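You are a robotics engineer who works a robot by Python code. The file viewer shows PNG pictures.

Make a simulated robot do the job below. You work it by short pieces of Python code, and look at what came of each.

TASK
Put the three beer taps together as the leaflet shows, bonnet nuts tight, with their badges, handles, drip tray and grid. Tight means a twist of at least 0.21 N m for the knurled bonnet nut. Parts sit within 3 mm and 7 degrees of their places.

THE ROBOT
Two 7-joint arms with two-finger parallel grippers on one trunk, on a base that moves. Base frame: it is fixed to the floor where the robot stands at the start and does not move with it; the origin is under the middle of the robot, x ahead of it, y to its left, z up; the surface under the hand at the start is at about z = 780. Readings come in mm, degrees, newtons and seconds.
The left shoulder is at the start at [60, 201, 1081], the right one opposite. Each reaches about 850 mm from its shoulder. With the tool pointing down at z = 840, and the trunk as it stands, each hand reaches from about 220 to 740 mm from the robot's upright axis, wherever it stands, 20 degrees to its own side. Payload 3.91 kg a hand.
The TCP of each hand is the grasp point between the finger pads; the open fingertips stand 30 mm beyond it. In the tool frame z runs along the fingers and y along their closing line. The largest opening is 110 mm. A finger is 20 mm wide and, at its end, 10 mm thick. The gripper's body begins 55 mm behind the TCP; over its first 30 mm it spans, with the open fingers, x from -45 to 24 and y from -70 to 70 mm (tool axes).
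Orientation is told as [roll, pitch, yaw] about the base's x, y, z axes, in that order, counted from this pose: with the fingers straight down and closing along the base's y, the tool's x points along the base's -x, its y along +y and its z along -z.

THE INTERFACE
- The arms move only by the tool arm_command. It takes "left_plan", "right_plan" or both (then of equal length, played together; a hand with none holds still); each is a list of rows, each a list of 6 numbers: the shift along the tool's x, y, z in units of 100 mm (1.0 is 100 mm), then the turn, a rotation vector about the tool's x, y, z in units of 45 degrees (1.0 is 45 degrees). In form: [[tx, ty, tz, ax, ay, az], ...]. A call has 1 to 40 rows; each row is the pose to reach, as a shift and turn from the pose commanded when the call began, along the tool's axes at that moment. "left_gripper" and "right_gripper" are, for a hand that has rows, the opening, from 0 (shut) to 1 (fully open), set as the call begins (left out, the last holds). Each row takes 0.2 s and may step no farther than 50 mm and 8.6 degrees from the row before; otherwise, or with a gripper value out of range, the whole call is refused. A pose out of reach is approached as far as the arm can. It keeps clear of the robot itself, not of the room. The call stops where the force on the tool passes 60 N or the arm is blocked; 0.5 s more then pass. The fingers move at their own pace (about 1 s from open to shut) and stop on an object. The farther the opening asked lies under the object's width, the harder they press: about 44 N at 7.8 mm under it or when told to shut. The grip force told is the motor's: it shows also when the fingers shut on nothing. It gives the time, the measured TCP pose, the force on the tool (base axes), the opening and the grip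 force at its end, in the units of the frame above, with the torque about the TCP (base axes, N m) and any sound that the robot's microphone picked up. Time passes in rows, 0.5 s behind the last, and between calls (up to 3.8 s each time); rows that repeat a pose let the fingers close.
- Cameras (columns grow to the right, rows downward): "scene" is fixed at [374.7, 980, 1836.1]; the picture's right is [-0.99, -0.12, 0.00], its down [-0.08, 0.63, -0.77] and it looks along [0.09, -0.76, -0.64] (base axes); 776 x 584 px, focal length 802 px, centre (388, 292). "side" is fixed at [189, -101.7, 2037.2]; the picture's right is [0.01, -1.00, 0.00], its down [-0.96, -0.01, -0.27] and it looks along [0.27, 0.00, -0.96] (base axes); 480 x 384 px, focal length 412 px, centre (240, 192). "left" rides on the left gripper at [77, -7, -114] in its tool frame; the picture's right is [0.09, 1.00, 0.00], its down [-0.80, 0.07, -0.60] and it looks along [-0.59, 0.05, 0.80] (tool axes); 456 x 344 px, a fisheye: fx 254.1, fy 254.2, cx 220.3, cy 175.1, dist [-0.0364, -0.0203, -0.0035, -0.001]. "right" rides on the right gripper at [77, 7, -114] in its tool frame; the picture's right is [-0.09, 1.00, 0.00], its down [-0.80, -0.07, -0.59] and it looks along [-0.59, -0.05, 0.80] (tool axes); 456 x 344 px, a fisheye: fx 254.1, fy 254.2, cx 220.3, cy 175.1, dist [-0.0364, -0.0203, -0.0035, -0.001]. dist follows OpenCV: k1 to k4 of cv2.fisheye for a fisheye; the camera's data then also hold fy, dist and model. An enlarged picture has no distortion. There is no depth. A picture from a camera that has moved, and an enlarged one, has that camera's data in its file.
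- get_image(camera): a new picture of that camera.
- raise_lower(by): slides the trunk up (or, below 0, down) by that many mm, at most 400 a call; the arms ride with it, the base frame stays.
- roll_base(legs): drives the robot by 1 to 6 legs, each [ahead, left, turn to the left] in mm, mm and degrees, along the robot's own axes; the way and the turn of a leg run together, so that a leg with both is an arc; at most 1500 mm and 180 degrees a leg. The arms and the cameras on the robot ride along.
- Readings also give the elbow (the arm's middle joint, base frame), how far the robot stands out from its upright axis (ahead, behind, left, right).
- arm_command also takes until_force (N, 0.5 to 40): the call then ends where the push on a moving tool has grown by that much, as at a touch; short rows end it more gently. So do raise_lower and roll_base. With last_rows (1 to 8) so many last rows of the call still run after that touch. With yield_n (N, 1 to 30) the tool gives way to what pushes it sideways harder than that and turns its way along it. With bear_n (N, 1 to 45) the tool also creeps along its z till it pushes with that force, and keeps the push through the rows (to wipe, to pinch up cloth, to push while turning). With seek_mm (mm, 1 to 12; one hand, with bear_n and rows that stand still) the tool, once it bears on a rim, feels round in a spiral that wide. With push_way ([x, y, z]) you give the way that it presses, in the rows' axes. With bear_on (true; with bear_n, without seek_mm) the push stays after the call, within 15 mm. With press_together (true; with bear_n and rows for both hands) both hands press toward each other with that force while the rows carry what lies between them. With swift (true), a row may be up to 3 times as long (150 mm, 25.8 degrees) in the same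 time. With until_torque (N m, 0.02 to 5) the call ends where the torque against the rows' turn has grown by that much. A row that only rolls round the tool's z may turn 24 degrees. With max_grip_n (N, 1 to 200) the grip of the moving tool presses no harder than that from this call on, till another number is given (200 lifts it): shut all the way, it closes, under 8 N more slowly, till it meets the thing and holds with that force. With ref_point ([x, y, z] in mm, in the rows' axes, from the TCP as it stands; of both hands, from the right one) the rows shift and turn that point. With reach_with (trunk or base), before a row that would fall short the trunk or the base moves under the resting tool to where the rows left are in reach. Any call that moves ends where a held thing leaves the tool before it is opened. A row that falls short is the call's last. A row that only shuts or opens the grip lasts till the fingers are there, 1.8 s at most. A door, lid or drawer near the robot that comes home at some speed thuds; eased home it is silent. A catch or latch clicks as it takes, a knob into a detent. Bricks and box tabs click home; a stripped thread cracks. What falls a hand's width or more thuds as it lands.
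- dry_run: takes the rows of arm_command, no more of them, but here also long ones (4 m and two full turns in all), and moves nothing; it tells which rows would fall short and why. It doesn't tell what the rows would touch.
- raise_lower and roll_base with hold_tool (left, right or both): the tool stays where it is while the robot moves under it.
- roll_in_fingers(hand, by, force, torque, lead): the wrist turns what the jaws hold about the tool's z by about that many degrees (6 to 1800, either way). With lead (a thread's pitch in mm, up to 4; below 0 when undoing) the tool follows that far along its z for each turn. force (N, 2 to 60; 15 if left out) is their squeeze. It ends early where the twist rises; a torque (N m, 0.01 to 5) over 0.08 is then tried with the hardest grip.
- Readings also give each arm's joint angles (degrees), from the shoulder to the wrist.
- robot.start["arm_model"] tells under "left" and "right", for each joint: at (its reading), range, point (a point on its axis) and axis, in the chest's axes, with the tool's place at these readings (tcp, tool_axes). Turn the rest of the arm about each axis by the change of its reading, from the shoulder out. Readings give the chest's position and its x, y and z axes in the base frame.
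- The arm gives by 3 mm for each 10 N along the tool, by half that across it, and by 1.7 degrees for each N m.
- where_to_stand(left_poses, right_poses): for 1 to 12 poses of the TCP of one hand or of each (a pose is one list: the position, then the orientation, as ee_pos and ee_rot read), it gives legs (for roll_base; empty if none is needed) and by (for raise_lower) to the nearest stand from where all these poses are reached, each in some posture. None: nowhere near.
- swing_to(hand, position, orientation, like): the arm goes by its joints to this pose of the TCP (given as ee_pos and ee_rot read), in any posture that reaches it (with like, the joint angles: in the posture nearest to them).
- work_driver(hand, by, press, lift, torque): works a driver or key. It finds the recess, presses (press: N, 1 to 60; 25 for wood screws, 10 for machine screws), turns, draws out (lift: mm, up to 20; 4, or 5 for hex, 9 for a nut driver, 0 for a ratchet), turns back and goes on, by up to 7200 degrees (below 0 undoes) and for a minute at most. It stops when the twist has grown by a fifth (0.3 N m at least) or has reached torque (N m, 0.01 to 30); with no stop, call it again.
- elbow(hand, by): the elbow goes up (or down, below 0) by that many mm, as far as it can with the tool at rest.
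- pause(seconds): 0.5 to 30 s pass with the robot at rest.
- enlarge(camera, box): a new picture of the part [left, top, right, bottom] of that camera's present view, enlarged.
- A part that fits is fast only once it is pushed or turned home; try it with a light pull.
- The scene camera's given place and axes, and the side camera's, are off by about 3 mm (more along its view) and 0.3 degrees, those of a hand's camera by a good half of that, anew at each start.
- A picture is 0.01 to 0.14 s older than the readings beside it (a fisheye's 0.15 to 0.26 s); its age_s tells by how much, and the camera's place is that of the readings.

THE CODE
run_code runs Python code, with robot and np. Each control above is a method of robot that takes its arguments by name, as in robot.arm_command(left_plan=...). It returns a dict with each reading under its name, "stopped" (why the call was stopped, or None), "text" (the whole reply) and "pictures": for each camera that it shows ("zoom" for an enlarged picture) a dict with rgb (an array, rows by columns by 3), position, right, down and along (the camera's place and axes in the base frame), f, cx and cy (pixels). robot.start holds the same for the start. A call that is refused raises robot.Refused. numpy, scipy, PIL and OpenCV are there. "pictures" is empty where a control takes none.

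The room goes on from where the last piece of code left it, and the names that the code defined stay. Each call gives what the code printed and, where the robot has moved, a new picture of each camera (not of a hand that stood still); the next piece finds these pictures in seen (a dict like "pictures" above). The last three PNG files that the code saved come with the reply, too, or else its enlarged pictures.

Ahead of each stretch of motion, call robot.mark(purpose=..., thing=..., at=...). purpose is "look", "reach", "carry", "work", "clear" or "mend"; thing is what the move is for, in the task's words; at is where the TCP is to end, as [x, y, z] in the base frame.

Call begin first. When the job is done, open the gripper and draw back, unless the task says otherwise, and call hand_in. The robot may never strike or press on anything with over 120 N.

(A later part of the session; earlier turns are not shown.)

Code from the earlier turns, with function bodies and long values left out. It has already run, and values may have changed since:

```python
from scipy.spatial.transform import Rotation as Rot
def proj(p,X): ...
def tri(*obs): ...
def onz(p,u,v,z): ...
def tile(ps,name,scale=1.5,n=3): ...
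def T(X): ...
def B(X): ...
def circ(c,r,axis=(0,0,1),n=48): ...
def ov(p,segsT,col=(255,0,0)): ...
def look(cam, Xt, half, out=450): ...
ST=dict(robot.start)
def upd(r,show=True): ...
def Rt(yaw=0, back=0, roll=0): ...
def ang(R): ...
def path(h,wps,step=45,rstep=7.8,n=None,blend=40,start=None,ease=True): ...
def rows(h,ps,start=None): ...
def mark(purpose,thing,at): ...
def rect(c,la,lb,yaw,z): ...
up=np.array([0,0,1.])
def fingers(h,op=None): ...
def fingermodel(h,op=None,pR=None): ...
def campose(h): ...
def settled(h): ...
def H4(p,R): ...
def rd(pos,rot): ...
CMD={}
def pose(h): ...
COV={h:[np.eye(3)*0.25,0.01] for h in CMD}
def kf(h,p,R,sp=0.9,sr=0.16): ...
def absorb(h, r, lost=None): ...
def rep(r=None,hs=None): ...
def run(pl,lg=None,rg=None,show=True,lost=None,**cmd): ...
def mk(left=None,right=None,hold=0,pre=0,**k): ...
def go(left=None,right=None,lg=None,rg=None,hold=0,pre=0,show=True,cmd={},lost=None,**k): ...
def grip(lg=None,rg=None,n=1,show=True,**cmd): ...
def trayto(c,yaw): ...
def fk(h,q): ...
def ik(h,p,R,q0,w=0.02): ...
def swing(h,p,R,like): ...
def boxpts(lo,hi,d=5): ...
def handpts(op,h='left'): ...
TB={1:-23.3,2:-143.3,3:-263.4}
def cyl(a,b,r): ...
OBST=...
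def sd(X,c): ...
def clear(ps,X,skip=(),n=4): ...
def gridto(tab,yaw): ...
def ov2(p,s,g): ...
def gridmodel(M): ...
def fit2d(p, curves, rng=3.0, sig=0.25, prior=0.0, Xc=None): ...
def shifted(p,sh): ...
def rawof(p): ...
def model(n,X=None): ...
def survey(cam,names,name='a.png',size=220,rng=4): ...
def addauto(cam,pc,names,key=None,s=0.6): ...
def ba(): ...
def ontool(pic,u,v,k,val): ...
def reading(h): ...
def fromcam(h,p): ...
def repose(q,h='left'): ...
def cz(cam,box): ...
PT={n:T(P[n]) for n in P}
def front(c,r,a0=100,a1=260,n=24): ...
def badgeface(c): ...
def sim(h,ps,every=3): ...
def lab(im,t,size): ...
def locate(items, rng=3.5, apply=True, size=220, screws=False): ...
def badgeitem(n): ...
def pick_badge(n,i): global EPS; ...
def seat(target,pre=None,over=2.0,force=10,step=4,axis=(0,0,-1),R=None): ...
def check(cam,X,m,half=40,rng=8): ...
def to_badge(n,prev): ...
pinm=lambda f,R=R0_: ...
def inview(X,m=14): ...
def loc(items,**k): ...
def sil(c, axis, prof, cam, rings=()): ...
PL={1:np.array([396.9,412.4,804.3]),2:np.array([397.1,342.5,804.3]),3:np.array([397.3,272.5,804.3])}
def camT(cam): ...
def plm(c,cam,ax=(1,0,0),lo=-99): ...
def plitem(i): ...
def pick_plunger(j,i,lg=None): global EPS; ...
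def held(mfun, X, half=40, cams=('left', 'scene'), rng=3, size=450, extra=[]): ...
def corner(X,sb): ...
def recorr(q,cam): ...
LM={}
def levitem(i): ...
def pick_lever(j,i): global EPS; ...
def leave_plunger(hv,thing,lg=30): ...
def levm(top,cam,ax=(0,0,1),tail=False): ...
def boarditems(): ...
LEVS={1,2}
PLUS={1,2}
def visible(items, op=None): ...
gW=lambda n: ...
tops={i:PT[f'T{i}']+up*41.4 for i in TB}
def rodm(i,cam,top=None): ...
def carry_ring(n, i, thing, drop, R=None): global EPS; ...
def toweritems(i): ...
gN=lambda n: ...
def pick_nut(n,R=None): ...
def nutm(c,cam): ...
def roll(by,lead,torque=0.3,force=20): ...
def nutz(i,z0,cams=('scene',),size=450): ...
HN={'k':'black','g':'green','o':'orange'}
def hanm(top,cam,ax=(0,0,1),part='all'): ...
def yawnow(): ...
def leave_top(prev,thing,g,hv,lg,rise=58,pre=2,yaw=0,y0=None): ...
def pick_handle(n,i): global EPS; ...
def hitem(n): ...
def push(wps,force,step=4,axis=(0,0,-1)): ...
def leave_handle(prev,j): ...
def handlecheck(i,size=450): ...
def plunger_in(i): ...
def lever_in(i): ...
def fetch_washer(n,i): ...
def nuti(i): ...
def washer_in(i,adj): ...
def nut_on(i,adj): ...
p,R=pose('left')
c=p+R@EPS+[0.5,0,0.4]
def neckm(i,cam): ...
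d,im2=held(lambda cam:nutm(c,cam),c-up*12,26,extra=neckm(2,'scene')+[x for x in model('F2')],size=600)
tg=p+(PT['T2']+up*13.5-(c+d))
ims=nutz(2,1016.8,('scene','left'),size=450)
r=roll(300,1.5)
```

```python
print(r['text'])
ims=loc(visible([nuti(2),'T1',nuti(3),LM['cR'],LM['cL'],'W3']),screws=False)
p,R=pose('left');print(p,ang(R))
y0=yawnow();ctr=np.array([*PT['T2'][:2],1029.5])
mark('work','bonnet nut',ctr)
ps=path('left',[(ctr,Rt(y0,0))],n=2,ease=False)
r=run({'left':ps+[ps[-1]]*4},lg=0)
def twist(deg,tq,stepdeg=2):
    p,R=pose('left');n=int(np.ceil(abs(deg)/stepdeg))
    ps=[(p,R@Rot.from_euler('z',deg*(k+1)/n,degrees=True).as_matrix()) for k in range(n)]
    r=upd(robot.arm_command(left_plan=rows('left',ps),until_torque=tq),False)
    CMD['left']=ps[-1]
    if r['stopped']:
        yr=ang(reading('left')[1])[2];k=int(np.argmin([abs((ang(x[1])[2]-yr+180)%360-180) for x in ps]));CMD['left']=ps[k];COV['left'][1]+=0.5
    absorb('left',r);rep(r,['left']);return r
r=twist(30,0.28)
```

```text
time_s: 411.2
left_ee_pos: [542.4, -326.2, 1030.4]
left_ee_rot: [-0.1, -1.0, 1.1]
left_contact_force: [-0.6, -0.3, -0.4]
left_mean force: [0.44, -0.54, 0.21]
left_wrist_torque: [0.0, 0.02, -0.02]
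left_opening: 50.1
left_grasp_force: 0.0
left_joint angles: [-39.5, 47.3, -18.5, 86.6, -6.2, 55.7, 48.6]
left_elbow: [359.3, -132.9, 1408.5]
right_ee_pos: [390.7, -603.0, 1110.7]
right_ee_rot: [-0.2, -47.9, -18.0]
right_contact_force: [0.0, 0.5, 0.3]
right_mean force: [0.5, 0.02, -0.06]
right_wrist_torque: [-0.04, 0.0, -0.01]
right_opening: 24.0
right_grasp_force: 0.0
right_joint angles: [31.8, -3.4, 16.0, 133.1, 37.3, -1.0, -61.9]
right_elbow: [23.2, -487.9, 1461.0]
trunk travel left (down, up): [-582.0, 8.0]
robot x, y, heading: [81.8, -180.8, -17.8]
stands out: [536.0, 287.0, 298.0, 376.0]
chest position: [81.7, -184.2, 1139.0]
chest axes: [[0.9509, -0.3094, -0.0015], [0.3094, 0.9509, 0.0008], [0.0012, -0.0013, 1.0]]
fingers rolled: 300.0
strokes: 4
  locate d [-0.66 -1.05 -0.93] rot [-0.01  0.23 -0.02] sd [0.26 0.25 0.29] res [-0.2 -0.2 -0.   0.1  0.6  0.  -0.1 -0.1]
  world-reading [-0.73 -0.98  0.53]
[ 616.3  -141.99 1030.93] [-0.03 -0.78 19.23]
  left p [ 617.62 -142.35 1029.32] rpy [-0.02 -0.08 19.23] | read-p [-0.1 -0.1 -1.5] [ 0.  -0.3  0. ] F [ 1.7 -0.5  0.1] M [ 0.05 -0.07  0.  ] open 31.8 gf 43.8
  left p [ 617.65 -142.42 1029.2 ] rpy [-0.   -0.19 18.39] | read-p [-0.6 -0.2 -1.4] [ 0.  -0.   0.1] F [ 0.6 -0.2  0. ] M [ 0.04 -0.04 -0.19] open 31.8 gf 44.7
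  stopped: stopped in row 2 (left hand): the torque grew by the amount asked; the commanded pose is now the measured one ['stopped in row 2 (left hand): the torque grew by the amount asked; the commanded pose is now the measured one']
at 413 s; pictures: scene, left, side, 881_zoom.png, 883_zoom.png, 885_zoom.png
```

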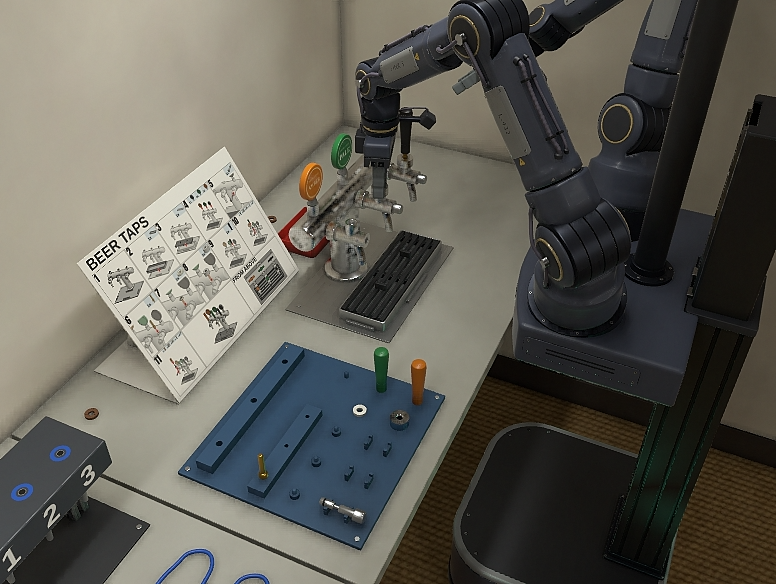

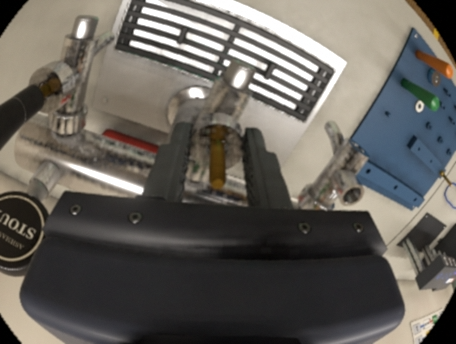

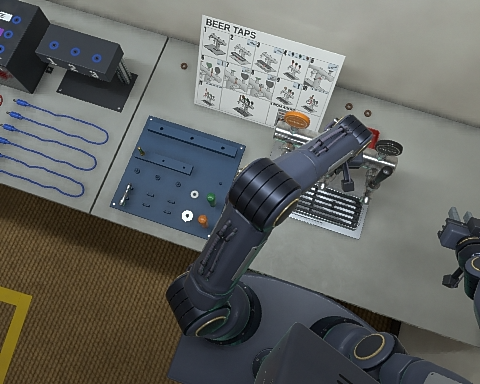

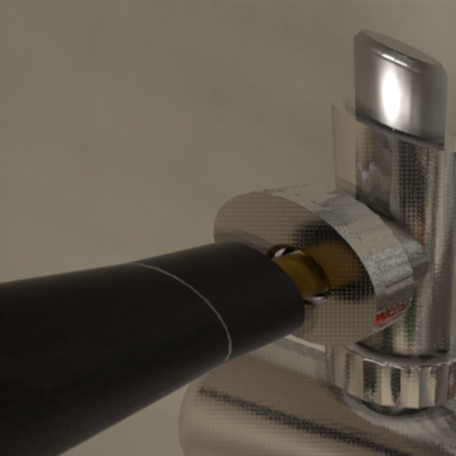

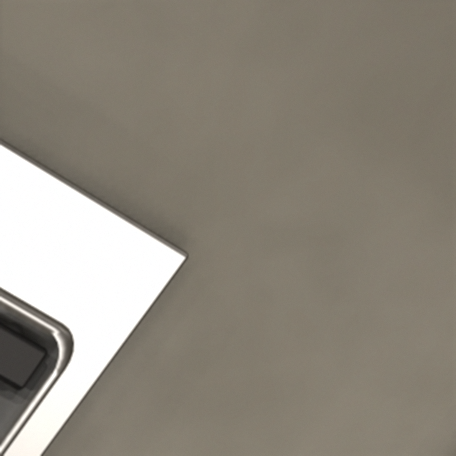

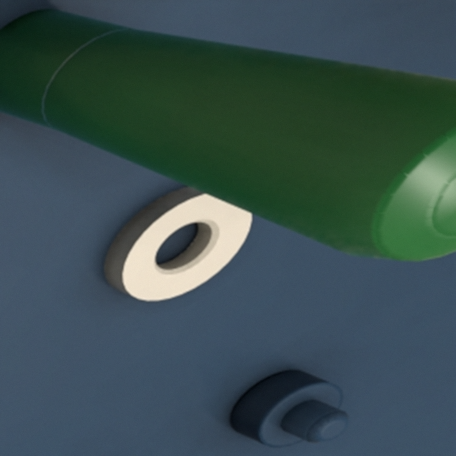

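```python
def nudge(deg,n=2):
    p,R=pose('left')
    ps=[(p,R@Rot.from_euler('z',deg*(k+1)/n,degrees=True).as_matrix()) for k in range(n)]
    r=upd(robot.arm_command(left_plan=rows('left',ps)),False);CMD['left']=ps[-1]
    M=ST['left_wrist_torque'][2];print('  +%.1f deg: twist %.2f yaw %.1f'%(deg,M,ang(reading('left')[1])[2]),ST['left_contact_force'],r['stopped'],[l for l in r['text'].split('\n') if 'heard' in l]);return M
mark('work','bonnet nut',pose('left')[0])
M=nudge(1.2)
for k in range(4):
    if M>=0.27: break
    M=nudge(1.0)
```

```text
+1.2 deg: twist 0.33 yaw 18.3 [-2.0, 1.1, 0.8] None []
at 414 s; pictures: scene, side
```

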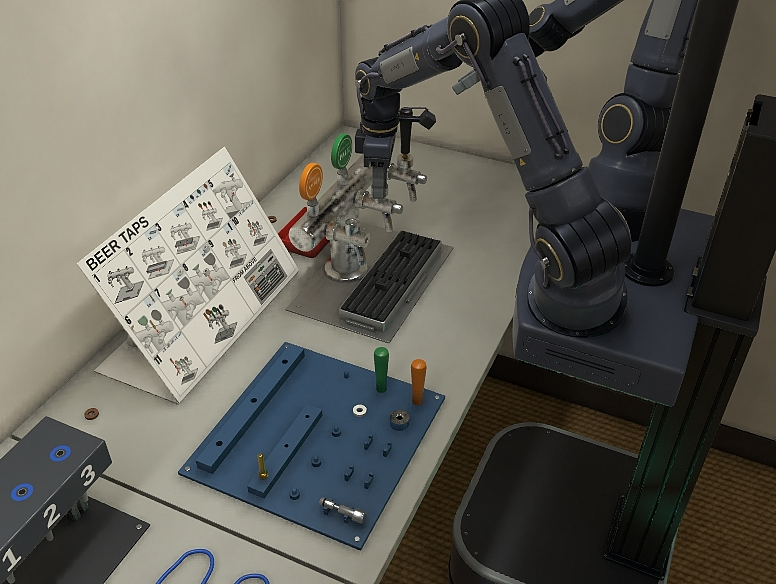

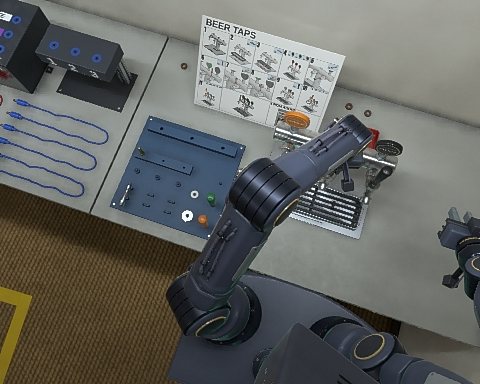

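```python
def rodtip(i,cams=('scene','side')):
    obs=[];ims=[]
    for cam in cams:
        q=look(cam,tops[i]-up*6,16,330);m=sil(tops[i],up,[(-14,4.4),(-3,4.4),(0,2.8)],camT(cam))+[circ(tops[i],2.8)];sh=fit2d(q,m,4.5,prior=0.05);obs.append((q,*(proj(q,B(tops[i]))+sh)));ims.append(lab(ov(shifted(q,sh),m),'tip',300))
    Y,e=tri(*obs);print('  rod tip',T(Y)-tops[i],e);return T(Y),ims
e,im=check('scene',PT['Hg']-up*45,hanm(PT['Hg'],'scene'),55,4);assert np.linalg.norm(e)<2
leave_top('bonnet nut','green handle',PT['Hg']-up*2,PT['Hg']+up*40,46,pre=3)
ims=loc(visible(boarditems()+[LM['cL']]),screws=True)
e,im=check('left',PT['Hg']-up*45,hanm(PT['Hg'],'left'),55,4);ims.append(im);assert np.linalg.norm(e)<2
q=look('side',tops[2]-up*6,16,330);m=sil(tops[2],up,[(-14,4.4),(-3,4.4),(0,2.8)],camT('side'))+[circ(tops[2],2.8)];sh=fit2d(q,m,4.5,prior=0.05)
tipside=T(onz(q,*(proj(q,B(tops[2]))+sh),tops[2][2]));print('tip from side',tipside-tops[2]);imt=ov(shifted(q,sh),m)
pick_handle('g',2)
ims+=loc(visible(['T1',nuti(3),nuti(2),LM['cR'],LM['cL']]),screws=True)
p,R=pose('left');c=p+R@EPS
d,im2=held(lambda cam:hanm(c,cam,part='foot'),c-up*95,30,extra=rodm(2,'scene',tipside)[-1:]+model('N',PT['T2']+up*8.6),size=500,cams=('left','scene'))
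print('foot-top',c+d-up*95-tops[2])
tile(ims,'b.png',0.6,13);tile(im2+[imt],'a.png',1)
```

```text
check scene [-0.33  0.79]
  left p [476.85 147.32 924.26] rpy [-0.1  -0.1   0.43] | read-p [-0.7 -0.2 -0.8] [-0.1 -0.1  0.4] F [-0.6 -0.2 -0.6] M [-0.04  0.02  0.  ] open 45.8 gf 0.1
  locate d [-2.   -0.2  -0.29] rot [ 0.02 -0.03 -0.05] sd [0.23 0.28 0.3 ] res [-0.4 -1.8  0.3 -1.5  0.   0.4  0.   0.6 -0.  -0.1]
  world-reading [-1.43  0.04  1.97]
  check left [0.01 0.6 ]
tip from side [ 0.69  1.33 -0.  ]
  left p [477.02 147.18 882.32] rpy [-0.06  0.02  0.11] | read-p [-1.  -1.4 -0.6] [0.1 0.2 0.2] F [ 0.3  0.2 -0.8] M [0.01 0.03 0.  ] open 24.7 gf 43.7
  left p [ 617.46 -142.82 1143.25] rpy [-0.05  0.05  0.16] | read-p [-0.3 -1.3 -0.5] [0.1 0.1 0.2] F [ 1.2  0.3 -1.6] M [-0.04 -0.01 -0.01] open 24.7 gf 43.9
  locate d [-0.43 -0.36 -0.52] rot [0.11 0.2  0.18] sd [0.2  0.27 0.27] res [-0.1 -0.1  0.   0.2 -0.2 -0.   0.2 -0.   0.  -0. ]
  world-reading [-0.3   1.    1.43]
  held offset [-0.3   1.13  0.52] res [0.26, 0.26]
foot-top [-0.81  0.21  5.73]
at 425 s; pictures: scene, left, side, b.png, a.png
```

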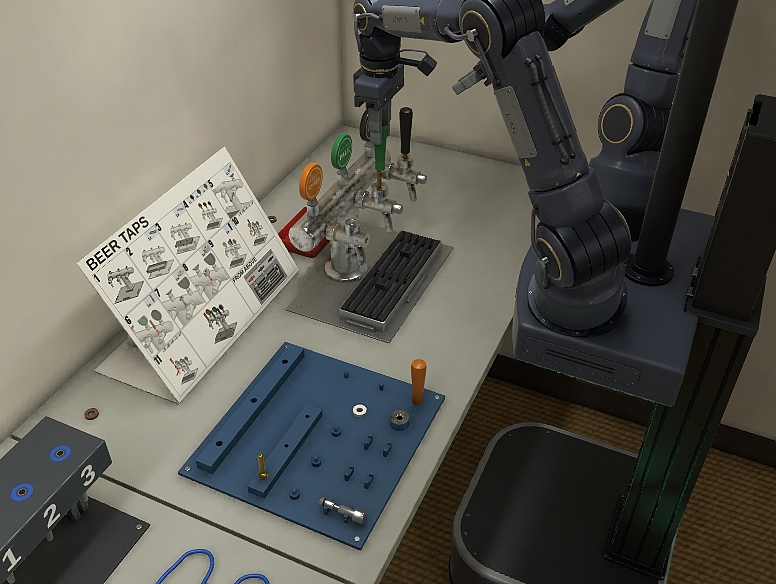

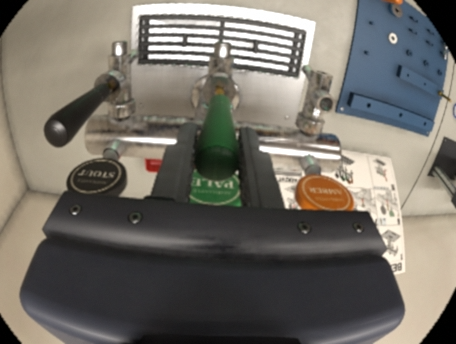

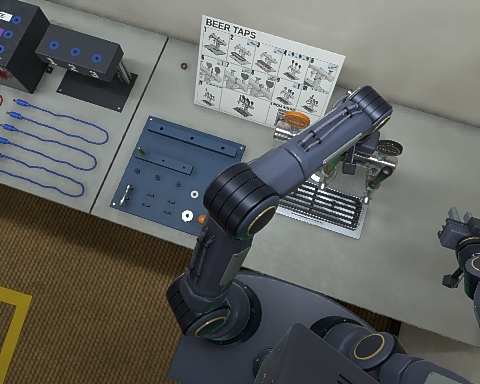

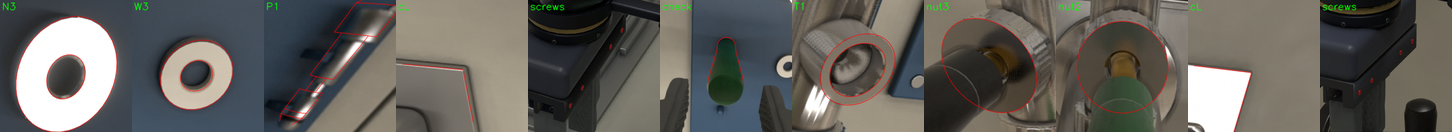

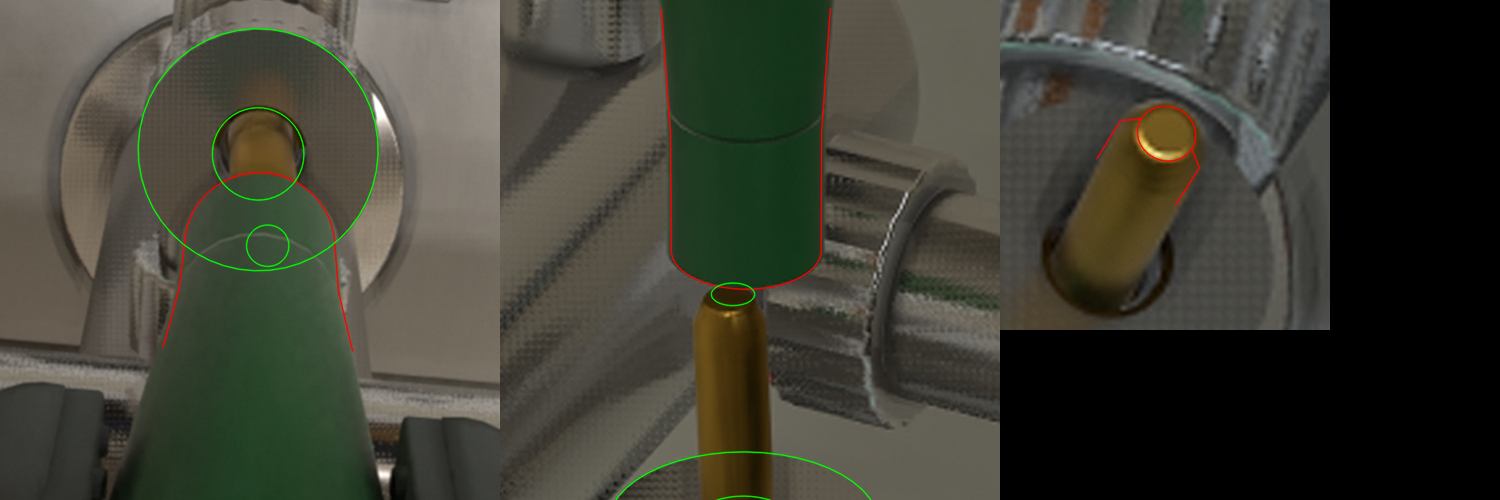

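```python
def handle_on(i,n,tipoff):
    foot=c+d-up*95;off=p-foot;tipoff=np.array(tipoff,float)
    tip=tops[i]+tipoff;end=PT[f'T{i}']+tipoff*0.25+up*21.5
    mark('carry',HN[n]+' handle',end+off)
    r=push([(tip+up*2+off,None,0.5),(tip-up*6+off,None,1),(end+off,None,0.5),(end+off-up*7,)],12)
    z=(pose('left')[0]-off)[2];print('foot z',z)
    im=lab(look('scene',PT[f'T{i}']+up*25,35,400)['rgb'],'handle',400)
    assert 'snap' in r['text'] and z<1027.5
    return im
im0=handle_on(2,'g',[0.8,1.3,0])
e,im=check('scene',PL[1]+[20,0,0],plm(PL[1],'scene'),45,4);assert np.linalg.norm(e)<2
leave_handle('green handle',1)
ims=loc(visible(boarditems()+['scrFL']),screws=True)
e,im=check('left',PL[1]+[20,0,0],plm(PL[1],'left'),45,4);assert np.linalg.norm(e)<1.5
imh=handlecheck(2)
pick_plunger(1,1);PLUS.discard(1)
ims+=loc(visible([LM['cR'],LM['cL'],'W3','scrFR']),screws=True)
p,R=pose('left');c=p+R@EPS
d,im2=held(lambda cam:plm(c,cam,lo=1 if cam=='scene' else -20),c+[40,0,0],40,extra=model('F1'),size=500)
print('shoulder-face',c+d-PT['F1'])
tile(ims,'b.png',0.6,13);tile(im2+[im0],'a.png',1);tile(imh,'c.png',1,4)
```

```text
stopped ['heard: snap']
  left p [ 618.07 -143.19 1116.74] rpy [0.05 0.26 0.34] | read-p [ 0.1 -0.6 -0. ] [-0.  0.  0.] F [-0.9  1.1  0.4] M [-0.02  0.   -0.01] open 24.7 gf 43.8
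foot z 1024.4420228916654
  check scene [-0.1 -0.1]
  left p [385.99 411.7  866.56] rpy [ 0.06 -0.11 -0.07] | read-p [ 1.6 -0.7 -0.4] [ 0.1 -0.3 -0.2] F [ 0.2 -0.3  0.8] M [ 0.01 -0.01 -0.04] open 43.8 gf 0.1
  locate d [ 1.63 -0.05 -0.66] rot [0.26 0.09 0.02] sd [0.18 0.2  0.34] res [ 0.1 -0.  -0.1 -0.7  0.1  0.2  0.1  0.4]
  world-reading [-0.16  0.71  1.2 ]
  check left [0.02 0.25]
  handle 2 -85 [-0.21  0.11  0.17] [0.13 0.13]
  handle 2 -15 [-2.7   0.58  0.73] [2. 2.]
  left p [384.55 412.35 827.23] rpy [-0.11 -0.11 -0.11] | read-p [ 1.1 -0.2  0. ] [-0.3 -0.2 -0.1] F [ 0.1 -0.6 -0.6] M [ 0.01 -0.02  0.01] open 17.1 gf 44.3
  left p [510.11 -21.79 995.17] rpy [-0.15 -0.13 -0.14] | read-p [0.3 1.  1.7] [-0.1 -0.1 -0.1] F [ 1.  -0.1 -0.6] M [-0.01  0.03  0.  ] open 17.1 gf 44.5
  locate d [0.8  1.23 1.26] rot [-0.16 -0.07  0.  ] sd [0.24 0.4  0.18] res [-0.1  0.1 -0.1  0.1  0.1  0.   0.  -0.5]
  world-reading [0.39 0.36 1.03]
  held offset [-0.48  0.08 -0.35] res [0.09, 0.08]
shoulder-face [-64.51   1.63   1.87]
at 439 s; pictures: scene, left, side, b.png, a.png, c.png
```

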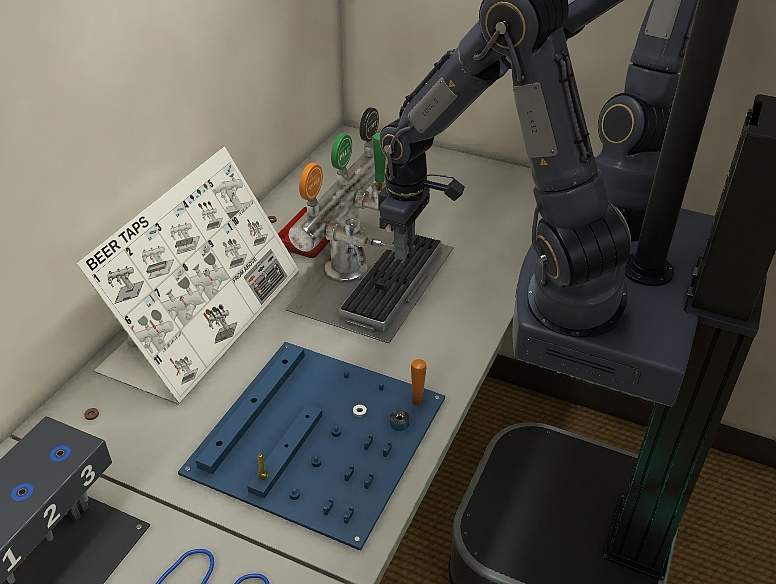

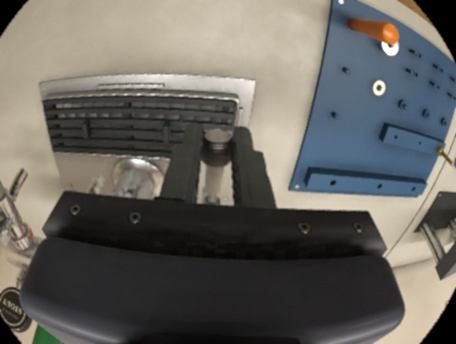

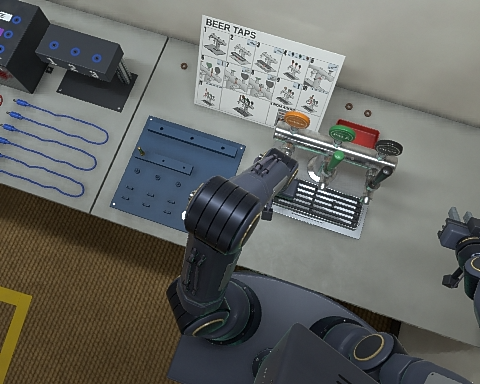

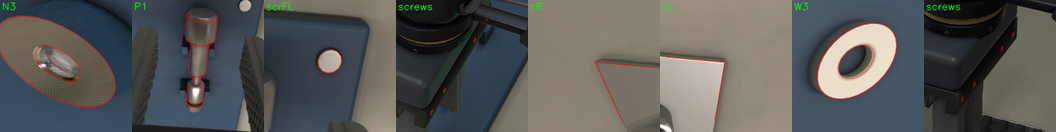

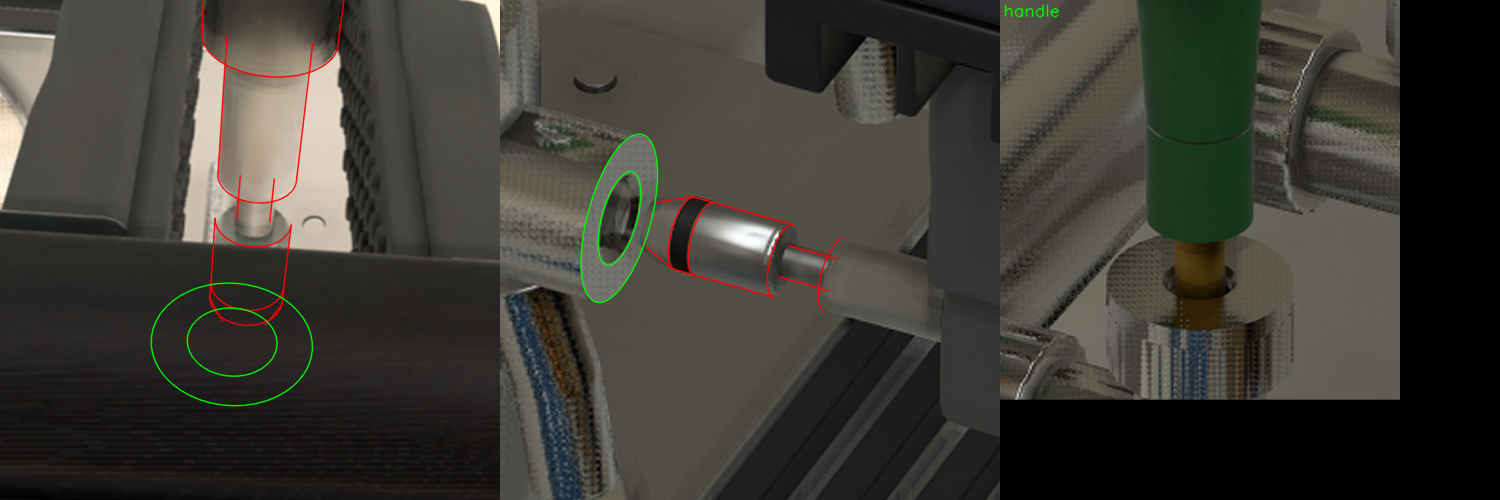

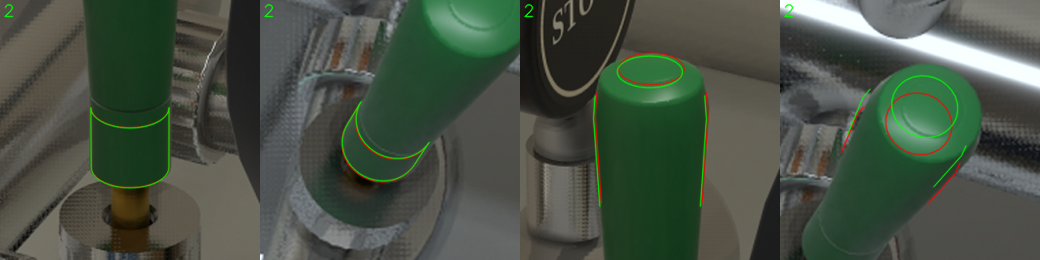

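```python
loc(visible([LM['cR'],LM['cL'],'W3','scrFR']),screws=True)
p,R=pose('left');c=p+R@EPS
d,im2=held(lambda cam:plm(c,cam,lo=1 if cam=='scene' else -20),c+[40,0,0],40,size=500)
print('shoulder-face',c+d-PT['F1'])
im0=plunger_in(1)
e,im=check('scene',PT['L1']-up*28,levm(PT['L1'],'scene'),45,4);assert np.linalg.norm(e)<2
leave_plunger(PT['L1']+up*42,'lever')
ims=loc(visible(boarditems()+['scrBL']),screws=True)
e,im=check('left',PT['L1']-up*28,levm(PT['L1'],'left'),40,4);assert np.linalg.norm(e)<1.5
im1=ov(look('scene',PT['F1'],35,400),plm(PT['F1'],'scene')[:4]+model('F1')[:1])
pick_lever(1,1);LEVS.discard(1)
ims+=loc(visible(['T1',nuti(2),nuti(3),LM['cR'],LM['cL'],'W3']),screws=True)
p,R=pose('left');c=p+R@EPS
d,im2=held(lambda cam:levm(c,cam)[-1:],c-up*60,28,extra=model('T1'),size=450)
print('ball-neck',c+d-up*49-PT['T1'])
tile(ims,'b.png',0.6,13);tile(im2+[im0,im1],'a.png',1,4)
```

```text
locate d [-0.07  0.29 -0.01] rot [-0.04 -0.03 -0.  ] sd [0.21 0.34 0.17] res [-0.1  0.  -0.2  0.   0.1  0.   0.  -0.4]
  world-reading [0.32 0.65 1.02]
  held offset [-0.52  0.04 -0.17] res [0.18, 0.17]
shoulder-face [-64.62   1.85   2.05]
  reading short of target by 0.1 no stop []
  left p [577.06 -22.11 994.28] rpy [-0.35 -0.21 -0.15] | read-p [-1.7 -0.2  0. ] [ 0.   0.1 -0.1] F [-0.5  0.7 -1.8] M [ 0.01 -0.01 -0.01] open 17.1 gf 44.1
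  check scene [-0.42 -0.62]
  left p [556.42 412.39 901.7 ] rpy [ 0.01 -0.   -0.02] | read-p [-0.6  0.2 -0.8] [ 0.1 -0.  -0.1] F [0.8 1.1 0. ] M [0.   0.   0.01] open 30.3 gf 0.1
  locate d [-0.65  0.01 -1.  ] rot [0.39 0.01 0.05] sd [0.21 0.26 0.5 ] res [ 0.1  0.   0.1 -0.3 -0.   0.5]
  world-reading [-0.19 -0.12  1.2 ]
  check left [-0.11  0.49]
  left p [556.77 412.18 866.21] rpy [-0.13 -0.06 -0.08] | read-p [ 0.6 -0.3  1.1] [-0.2 -0.1 -0.1] F [0.5 1.5 1.6] M [ 0.1  -0.04  0.02] open 7.8 gf 43.8
  left p [ 617.27  -22.51 1087.01] rpy [-0.19 -0.07 -0.12] | read-p [-0.3 -0.5  1.4] [-0.2 -0.  -0.1] F [ 0.3 -0.   0.3] M [ 0.    0.03 -0.04] open 7.8 gf 43.8
  locate d [-1.04  0.1   2.17] rot [-0.11  0.   -0.06] sd [0.25 0.24 0.21] res [ 0.2 -0.2 -0.2 -0.2 -0.   0.1  0.   0.   0.5  0. ]
  world-reading [-0.87  0.7   2.18]
  held offset [ 0.29 -0.31  0.29] res [0.12, 0.13]
ball-neck [-0.9  -0.5  30.97]
at 453 s; pictures: scene, left, side, b.png, a.png
```

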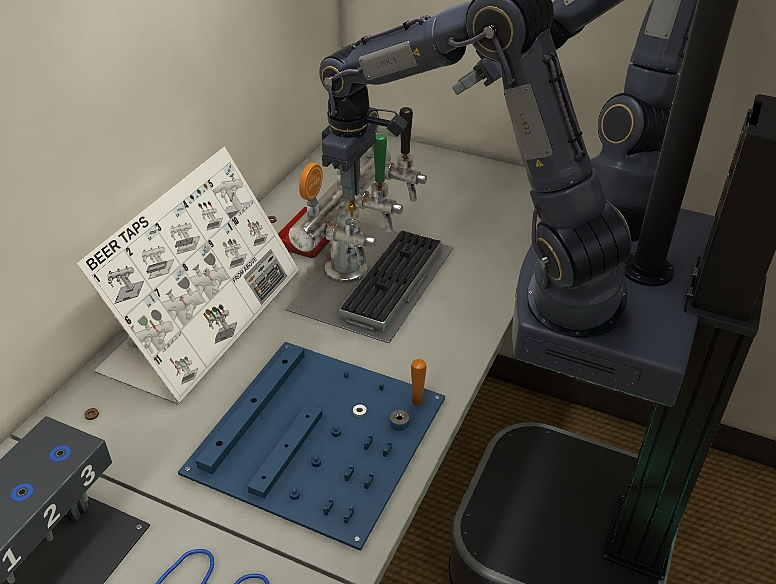

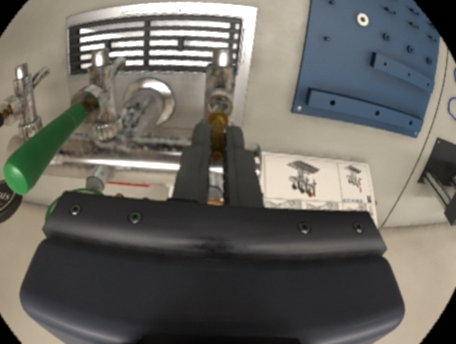

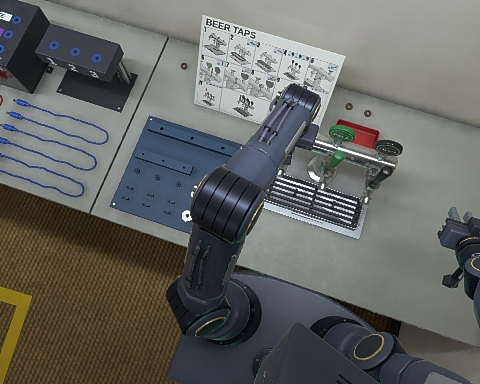

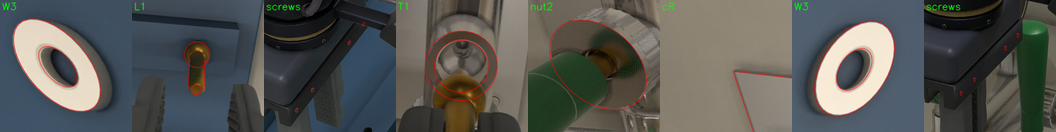

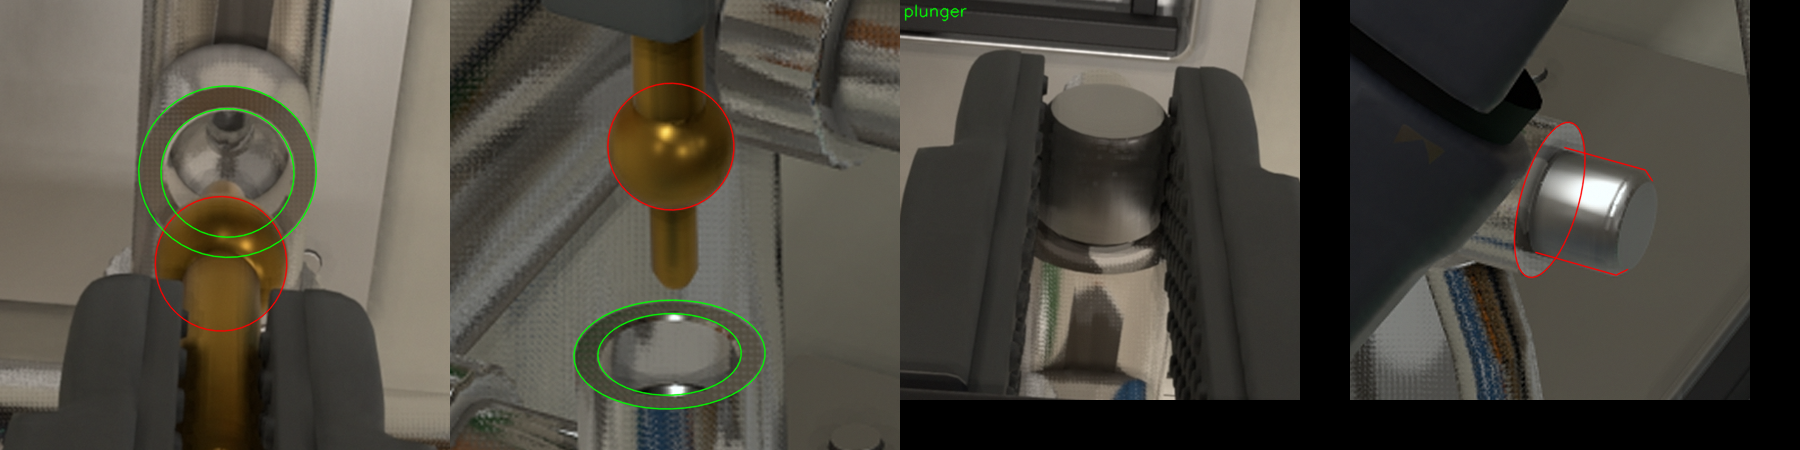

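```python
ims=[]
def headm(X,cam): return sil(X,(1,0,0),[(-15.7,9.5),(0,9.5)],camT(cam),[(0,9.5),(-15.7,9.5),(-17.5,7.8,1)])
for i in(1,2,3):
    for cam in(('scene','left') if i==1 else('scene',)):
        X=PT[f'F{i}'];q=look(cam,X-[8,0,0],22,440);m=headm(X,cam);sh=fit2d(q,m,2,sig=0.15)
        J=proj(q,B(X+[1,0,0]))-proj(q,B(X));print(i,cam,'along a %.2f'%(sh@J/(J@J)));ims.append(ov(q,m[2:]+model(f'F{i}')[:1]))
tile(ims,'a.png',1,4)
```

```text
1 scene along a 0.37
1 left along a 0.32
2 scene along a 0.66
3 scene along a 0.86
at 453 s; pictures: a.png
```

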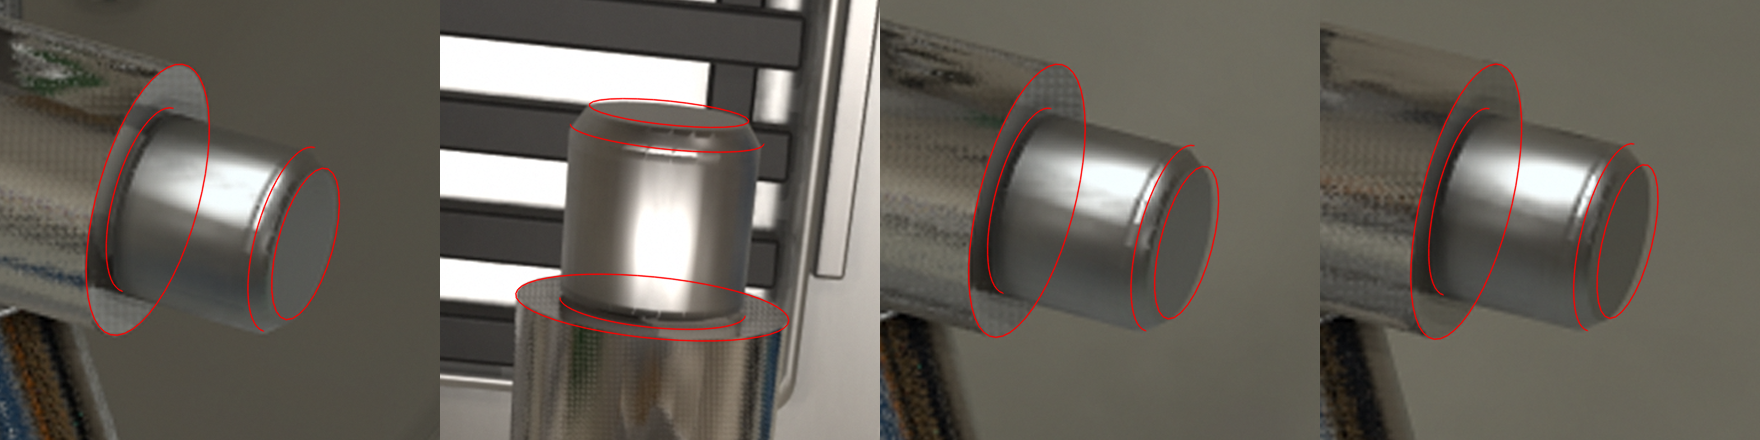

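```python
loc(visible(['T1',nuti(2),nuti(3),LM['cR'],LM['cL'],'W3']),screws=True)
p,R=pose('left');c=p+R@EPS
d,im2=held(lambda cam:levm(c,cam)[-1:],c-up*60,28,size=450)
print('ball-neck',c+d-up*49-PT['T1'])
im0=lever_in(1)
ims=fetch_washer('W3',1)
ims+=loc(visible([nuti(2),nuti(3),LM['cR'],LM['cL']]),screws=True)
p,R=pose('left');c=p+R@EPS
d,im2=held(lambda cam:model('W',c),c-up*8,26,extra=rodm(1,'scene')+model('T1'),size=500)
print('washer-top',c+d-tops[1])
tile(ims,'b.png',0.6,13);tile(im2+[im0],'a.png',1,4)
```

```text
locate d [0.08 0.19 0.45] rot [-0.07  0.02 -0.  ] sd [0.21 0.2  0.19] res [-0.  -0.2 -0.  -0.1 -0.1  0.1  0.1  0.1  0.3 -0.1]
  world-reading [-0.79  0.89  2.63]
  held offset [ 0.27 -0.41 -0.07] res [0.03, 0.02]
ball-neck [-0.84 -0.43 31.06]
  reading short of target by 0.4 stopped []
  left p [ 617.46  -21.85 1051.36] rpy [-0.39 -0.04 -0.2 ] | read-p [ 1.3 -0.1  0. ] [-0.1  0.  -0.1] F [-0.7 -0.7  0.8] M [ 0.02  0.04 -0.01] open 7.8 gf 44.1
  check scene [0.07 0.09]
[0.07 0.09]
  left p [488.19 212.75 847.08] rpy [-0.    0.02  0.04] | read-p [-0.1  1.2 -0.9] [-0.   0.1  0.2] F [ 0.5 -1.   0.2] M [-0.01 -0.03  0.02] open 40.5 gf 0.1
  locate d [-0.18  0.37 -1.25] rot [ 0.   -0.    0.03] sd [0.15 0.2  0.41] res [-0.2  0.   0.2 -0.  -0.  -0. ]
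  world-reading [-0.27 -0.73  1.14]
  check left [-0.22 -0.01]
  reading short of target by -1.4 stopped []
  left p [488.46 212.35 818.75] rpy [0.   0.04 0.12] | read-p [1.1 0.5 0. ] [-0.   0.1  0.1] F [-0.3  0.3  1.4] M [-0.04  0.04  0.01] open 40.1 gf 0.1
  left p [488.58 212.38 819.35] rpy [0.   0.07 0.15] | read-p [0.6 0.2 0.3] [-0.   0.1  0.1] F [-0.3 -0.3 -0.3] M [0. 0. 0.] open 21.9 gf 17.4
  left p [ 617.5   -22.48 1080.3 ] rpy [-0.    0.04  0.06] | read-p [-0.3 -0.5  1. ] [-0.   0.2  0.2] F [0.4 0.1 0.3] M [-0.   -0.02  0.01] open 21.9 gf 17.2
  locate d [-0.32 -0.27  0.59] rot [ 0.04 -0.   -0.02] sd [0.35 0.44 0.51] res [-0.   0.2  0.  -0.  -0.2 -0.1]
  world-reading [-0.15  0.4   1.09]
  held offset [-0.89 -0.05 -0.13] res [0.11, 0.14]
washer-top [-1.36 -0.53 10.59]
at 466 s; pictures: scene, left, side, b.png, a.png
```

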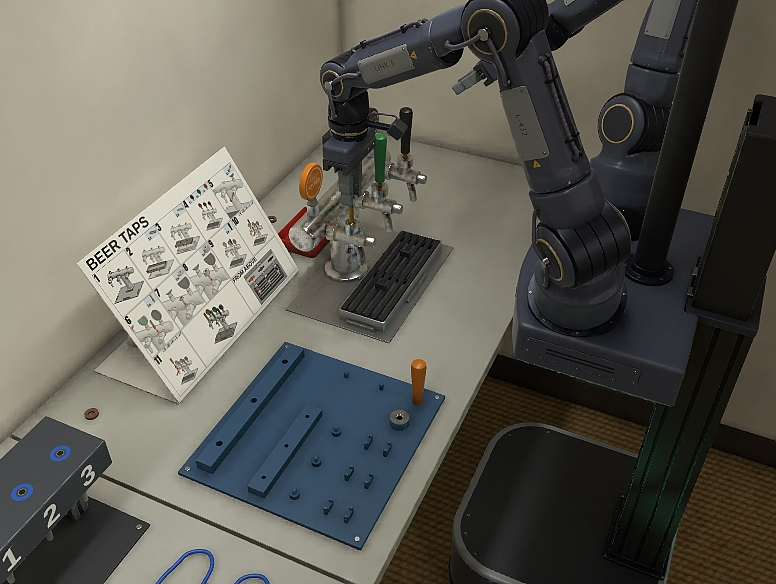

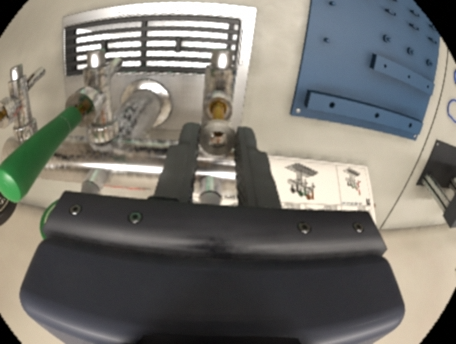

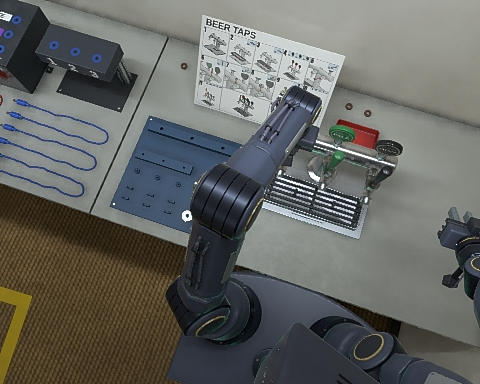

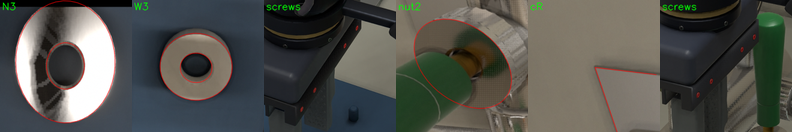

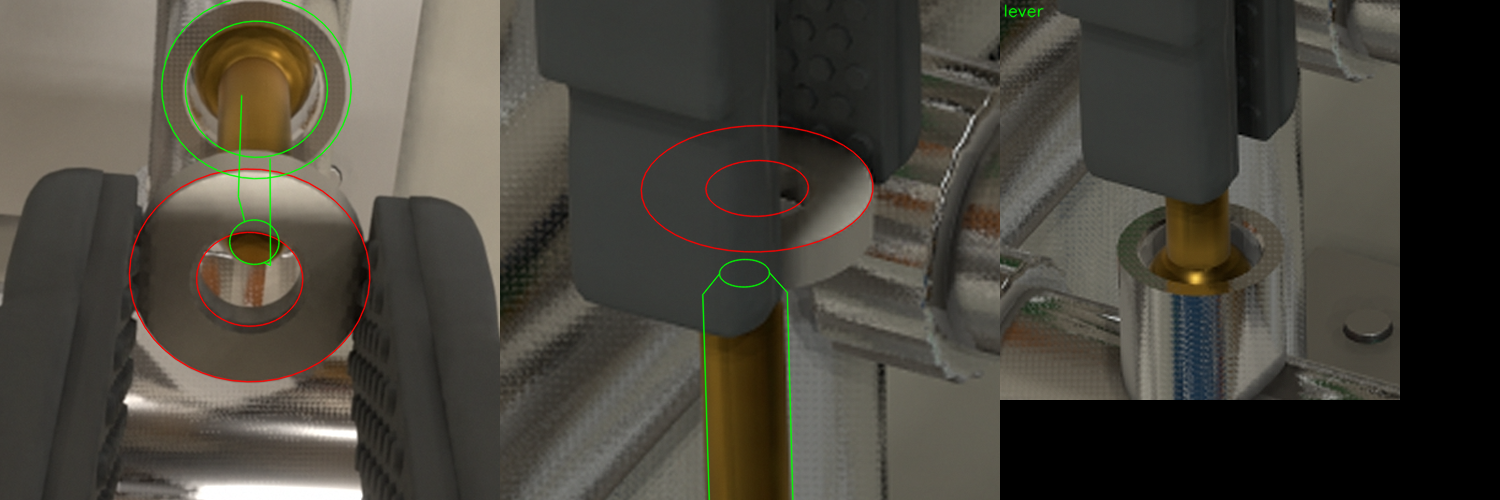

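```python
im0=washer_in(1,[0.2,-0.3,0])
OBST['Ho']=cyl([406.9,147.3,789],[406.9,147.3,884.5],13)
for i in(2,3): OBST[f'h{i}']=cyl([617.5,TB[i],1010],[617.5,TB[i],1120],13)
for i in TB: OBST[f'badge{i}']=cyl([691.5,TB[i],1068],[703.7,TB[i],1068],33.5)
for y in(-60,-45,-30,0,30,45,60,75): print(y,clear([(gN('N3'),Rt(y,0))],handpts(48),n=1))
tile([im0],'a.png',1)
```

```text
reading short of target by 0.2 stopped []
  left p [ 618.73  -22.58 1033.54] rpy [0.03 0.08 0.09] | read-p [-0.1 -0.2  0. ] [-0.   0.1  0.2] F [0.2 0.4 0. ] M [-0.   -0.02  0.03] open 21.9 gf 16.9
-60 [('Ho', (6.2, 0))]
-45 [('Ho', (-0.3, 0))]
-30 [('Ho', (-7.0, 0))]
0 [('Ho', (-7.0, 0))]
30 [('Ho', (0.1, 0))]
45 [('Ho', (11.1, 0))]
60 [('Ho', (19.0, 0))]
75 [('Ho', (23.0, 0))]
at 469 s; pictures: scene, left, side, a.png
```

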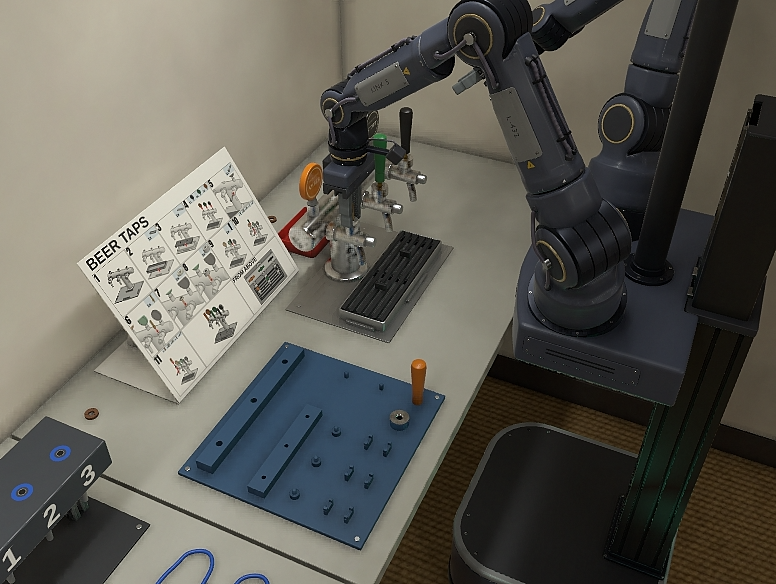

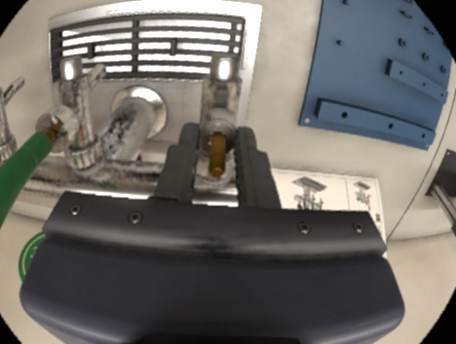

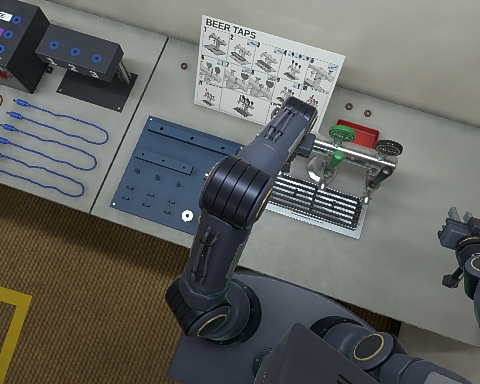

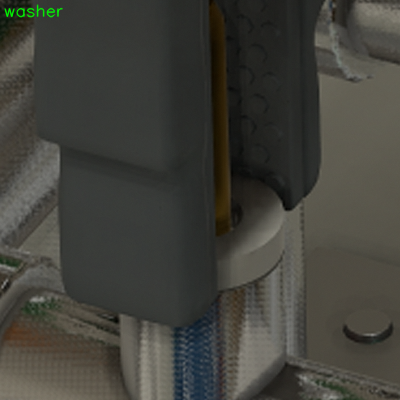

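```python
_go=go
def go(left=None,right=None,lg=None,rg=None,hold=0,pre=0,show=True,cmd={},lost=None,skip=None,**k):
    pl=mk(left,right,hold,pre,**k)
    if left is not None:
        cl=clear(pl['left'],handpts(lg if lg else ST['left_opening']),skip=SKIP,n=2);print('  clearance',cl);assert cl[0][1][0]>4
    return run(pl,lg,rg,show,lost,**cmd)
SKIP=('neck1',)
e,im=check('scene',PT['N3'],model('N3'),30);assert np.linalg.norm(e)<1.5
leave_top('washer','bonnet nut',gN('N3'),gN('N3')+up*34,48,rise=58,yaw=55)
ims=loc(visible(['N3','scrFR',hitem('o')]),screws=False)
imw=look('side',PT['T1']+up*15,32,400)
e,im=check('left',PT['N3'],model('N3'),30);assert np.linalg.norm(e)<1.5
pick_nut('N3',Rt(55,0))
carry_ring('N3',1,'bonnet nut',15.7)
tile(ims+[imw],'b.png',0.8,13)
```

```text
check scene [0.1  0.15]
  clearance [('tap1', (25.5, 0)), ('badge1', (27.7, 1))]
  left p [415.34 207.56 855.64] rpy [-0.09  0.02 54.99] | read-p [ 0.8  0.9 -0.7] [-0.2 -0.2 -0. ] F [ 0.6 -0.  -0.4] M [ 0.01  0.03 -0.03] open 47.8 gf 0.0
  locate d [1.04 0.43 1.08] rot [0.   0.   0.01] sd [0.26 0.2  0.81] res [ 0.1  0.  -0.1  0. ]
  world-reading [ 0.07 -0.36  3.21]
  check left [-0.09 -0.08]
  clearance [('Ho', (16.8, 3)), ('tap1', (217.4, 0))]
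  left p [415.08 207.15 822.15] rpy [-0.13  0.   55.  ] | read-p [-0.3 -0.4 -0.2] [-0.2 -0.1 -0. ] F [0.4 0.  1.8] M [-0.   -0.02 -0.02] open 31.6 gf 43.9
  clearance [('Ho', (25.9, 0)), ('badge1', (50.2, 14))]
  left p [ 617.22  -22.89 1082.15] rpy [-0.    0.02  0.01] | read-p [-0.4 -1.8 -0.6] [-0.   0.1  0. ] F [-0.3 -0.2 -0.4] M [ 0.02 -0.03 -0.01] open 31.6 gf 43.4
at 480 s; pictures: scene, left, side, b.png
```

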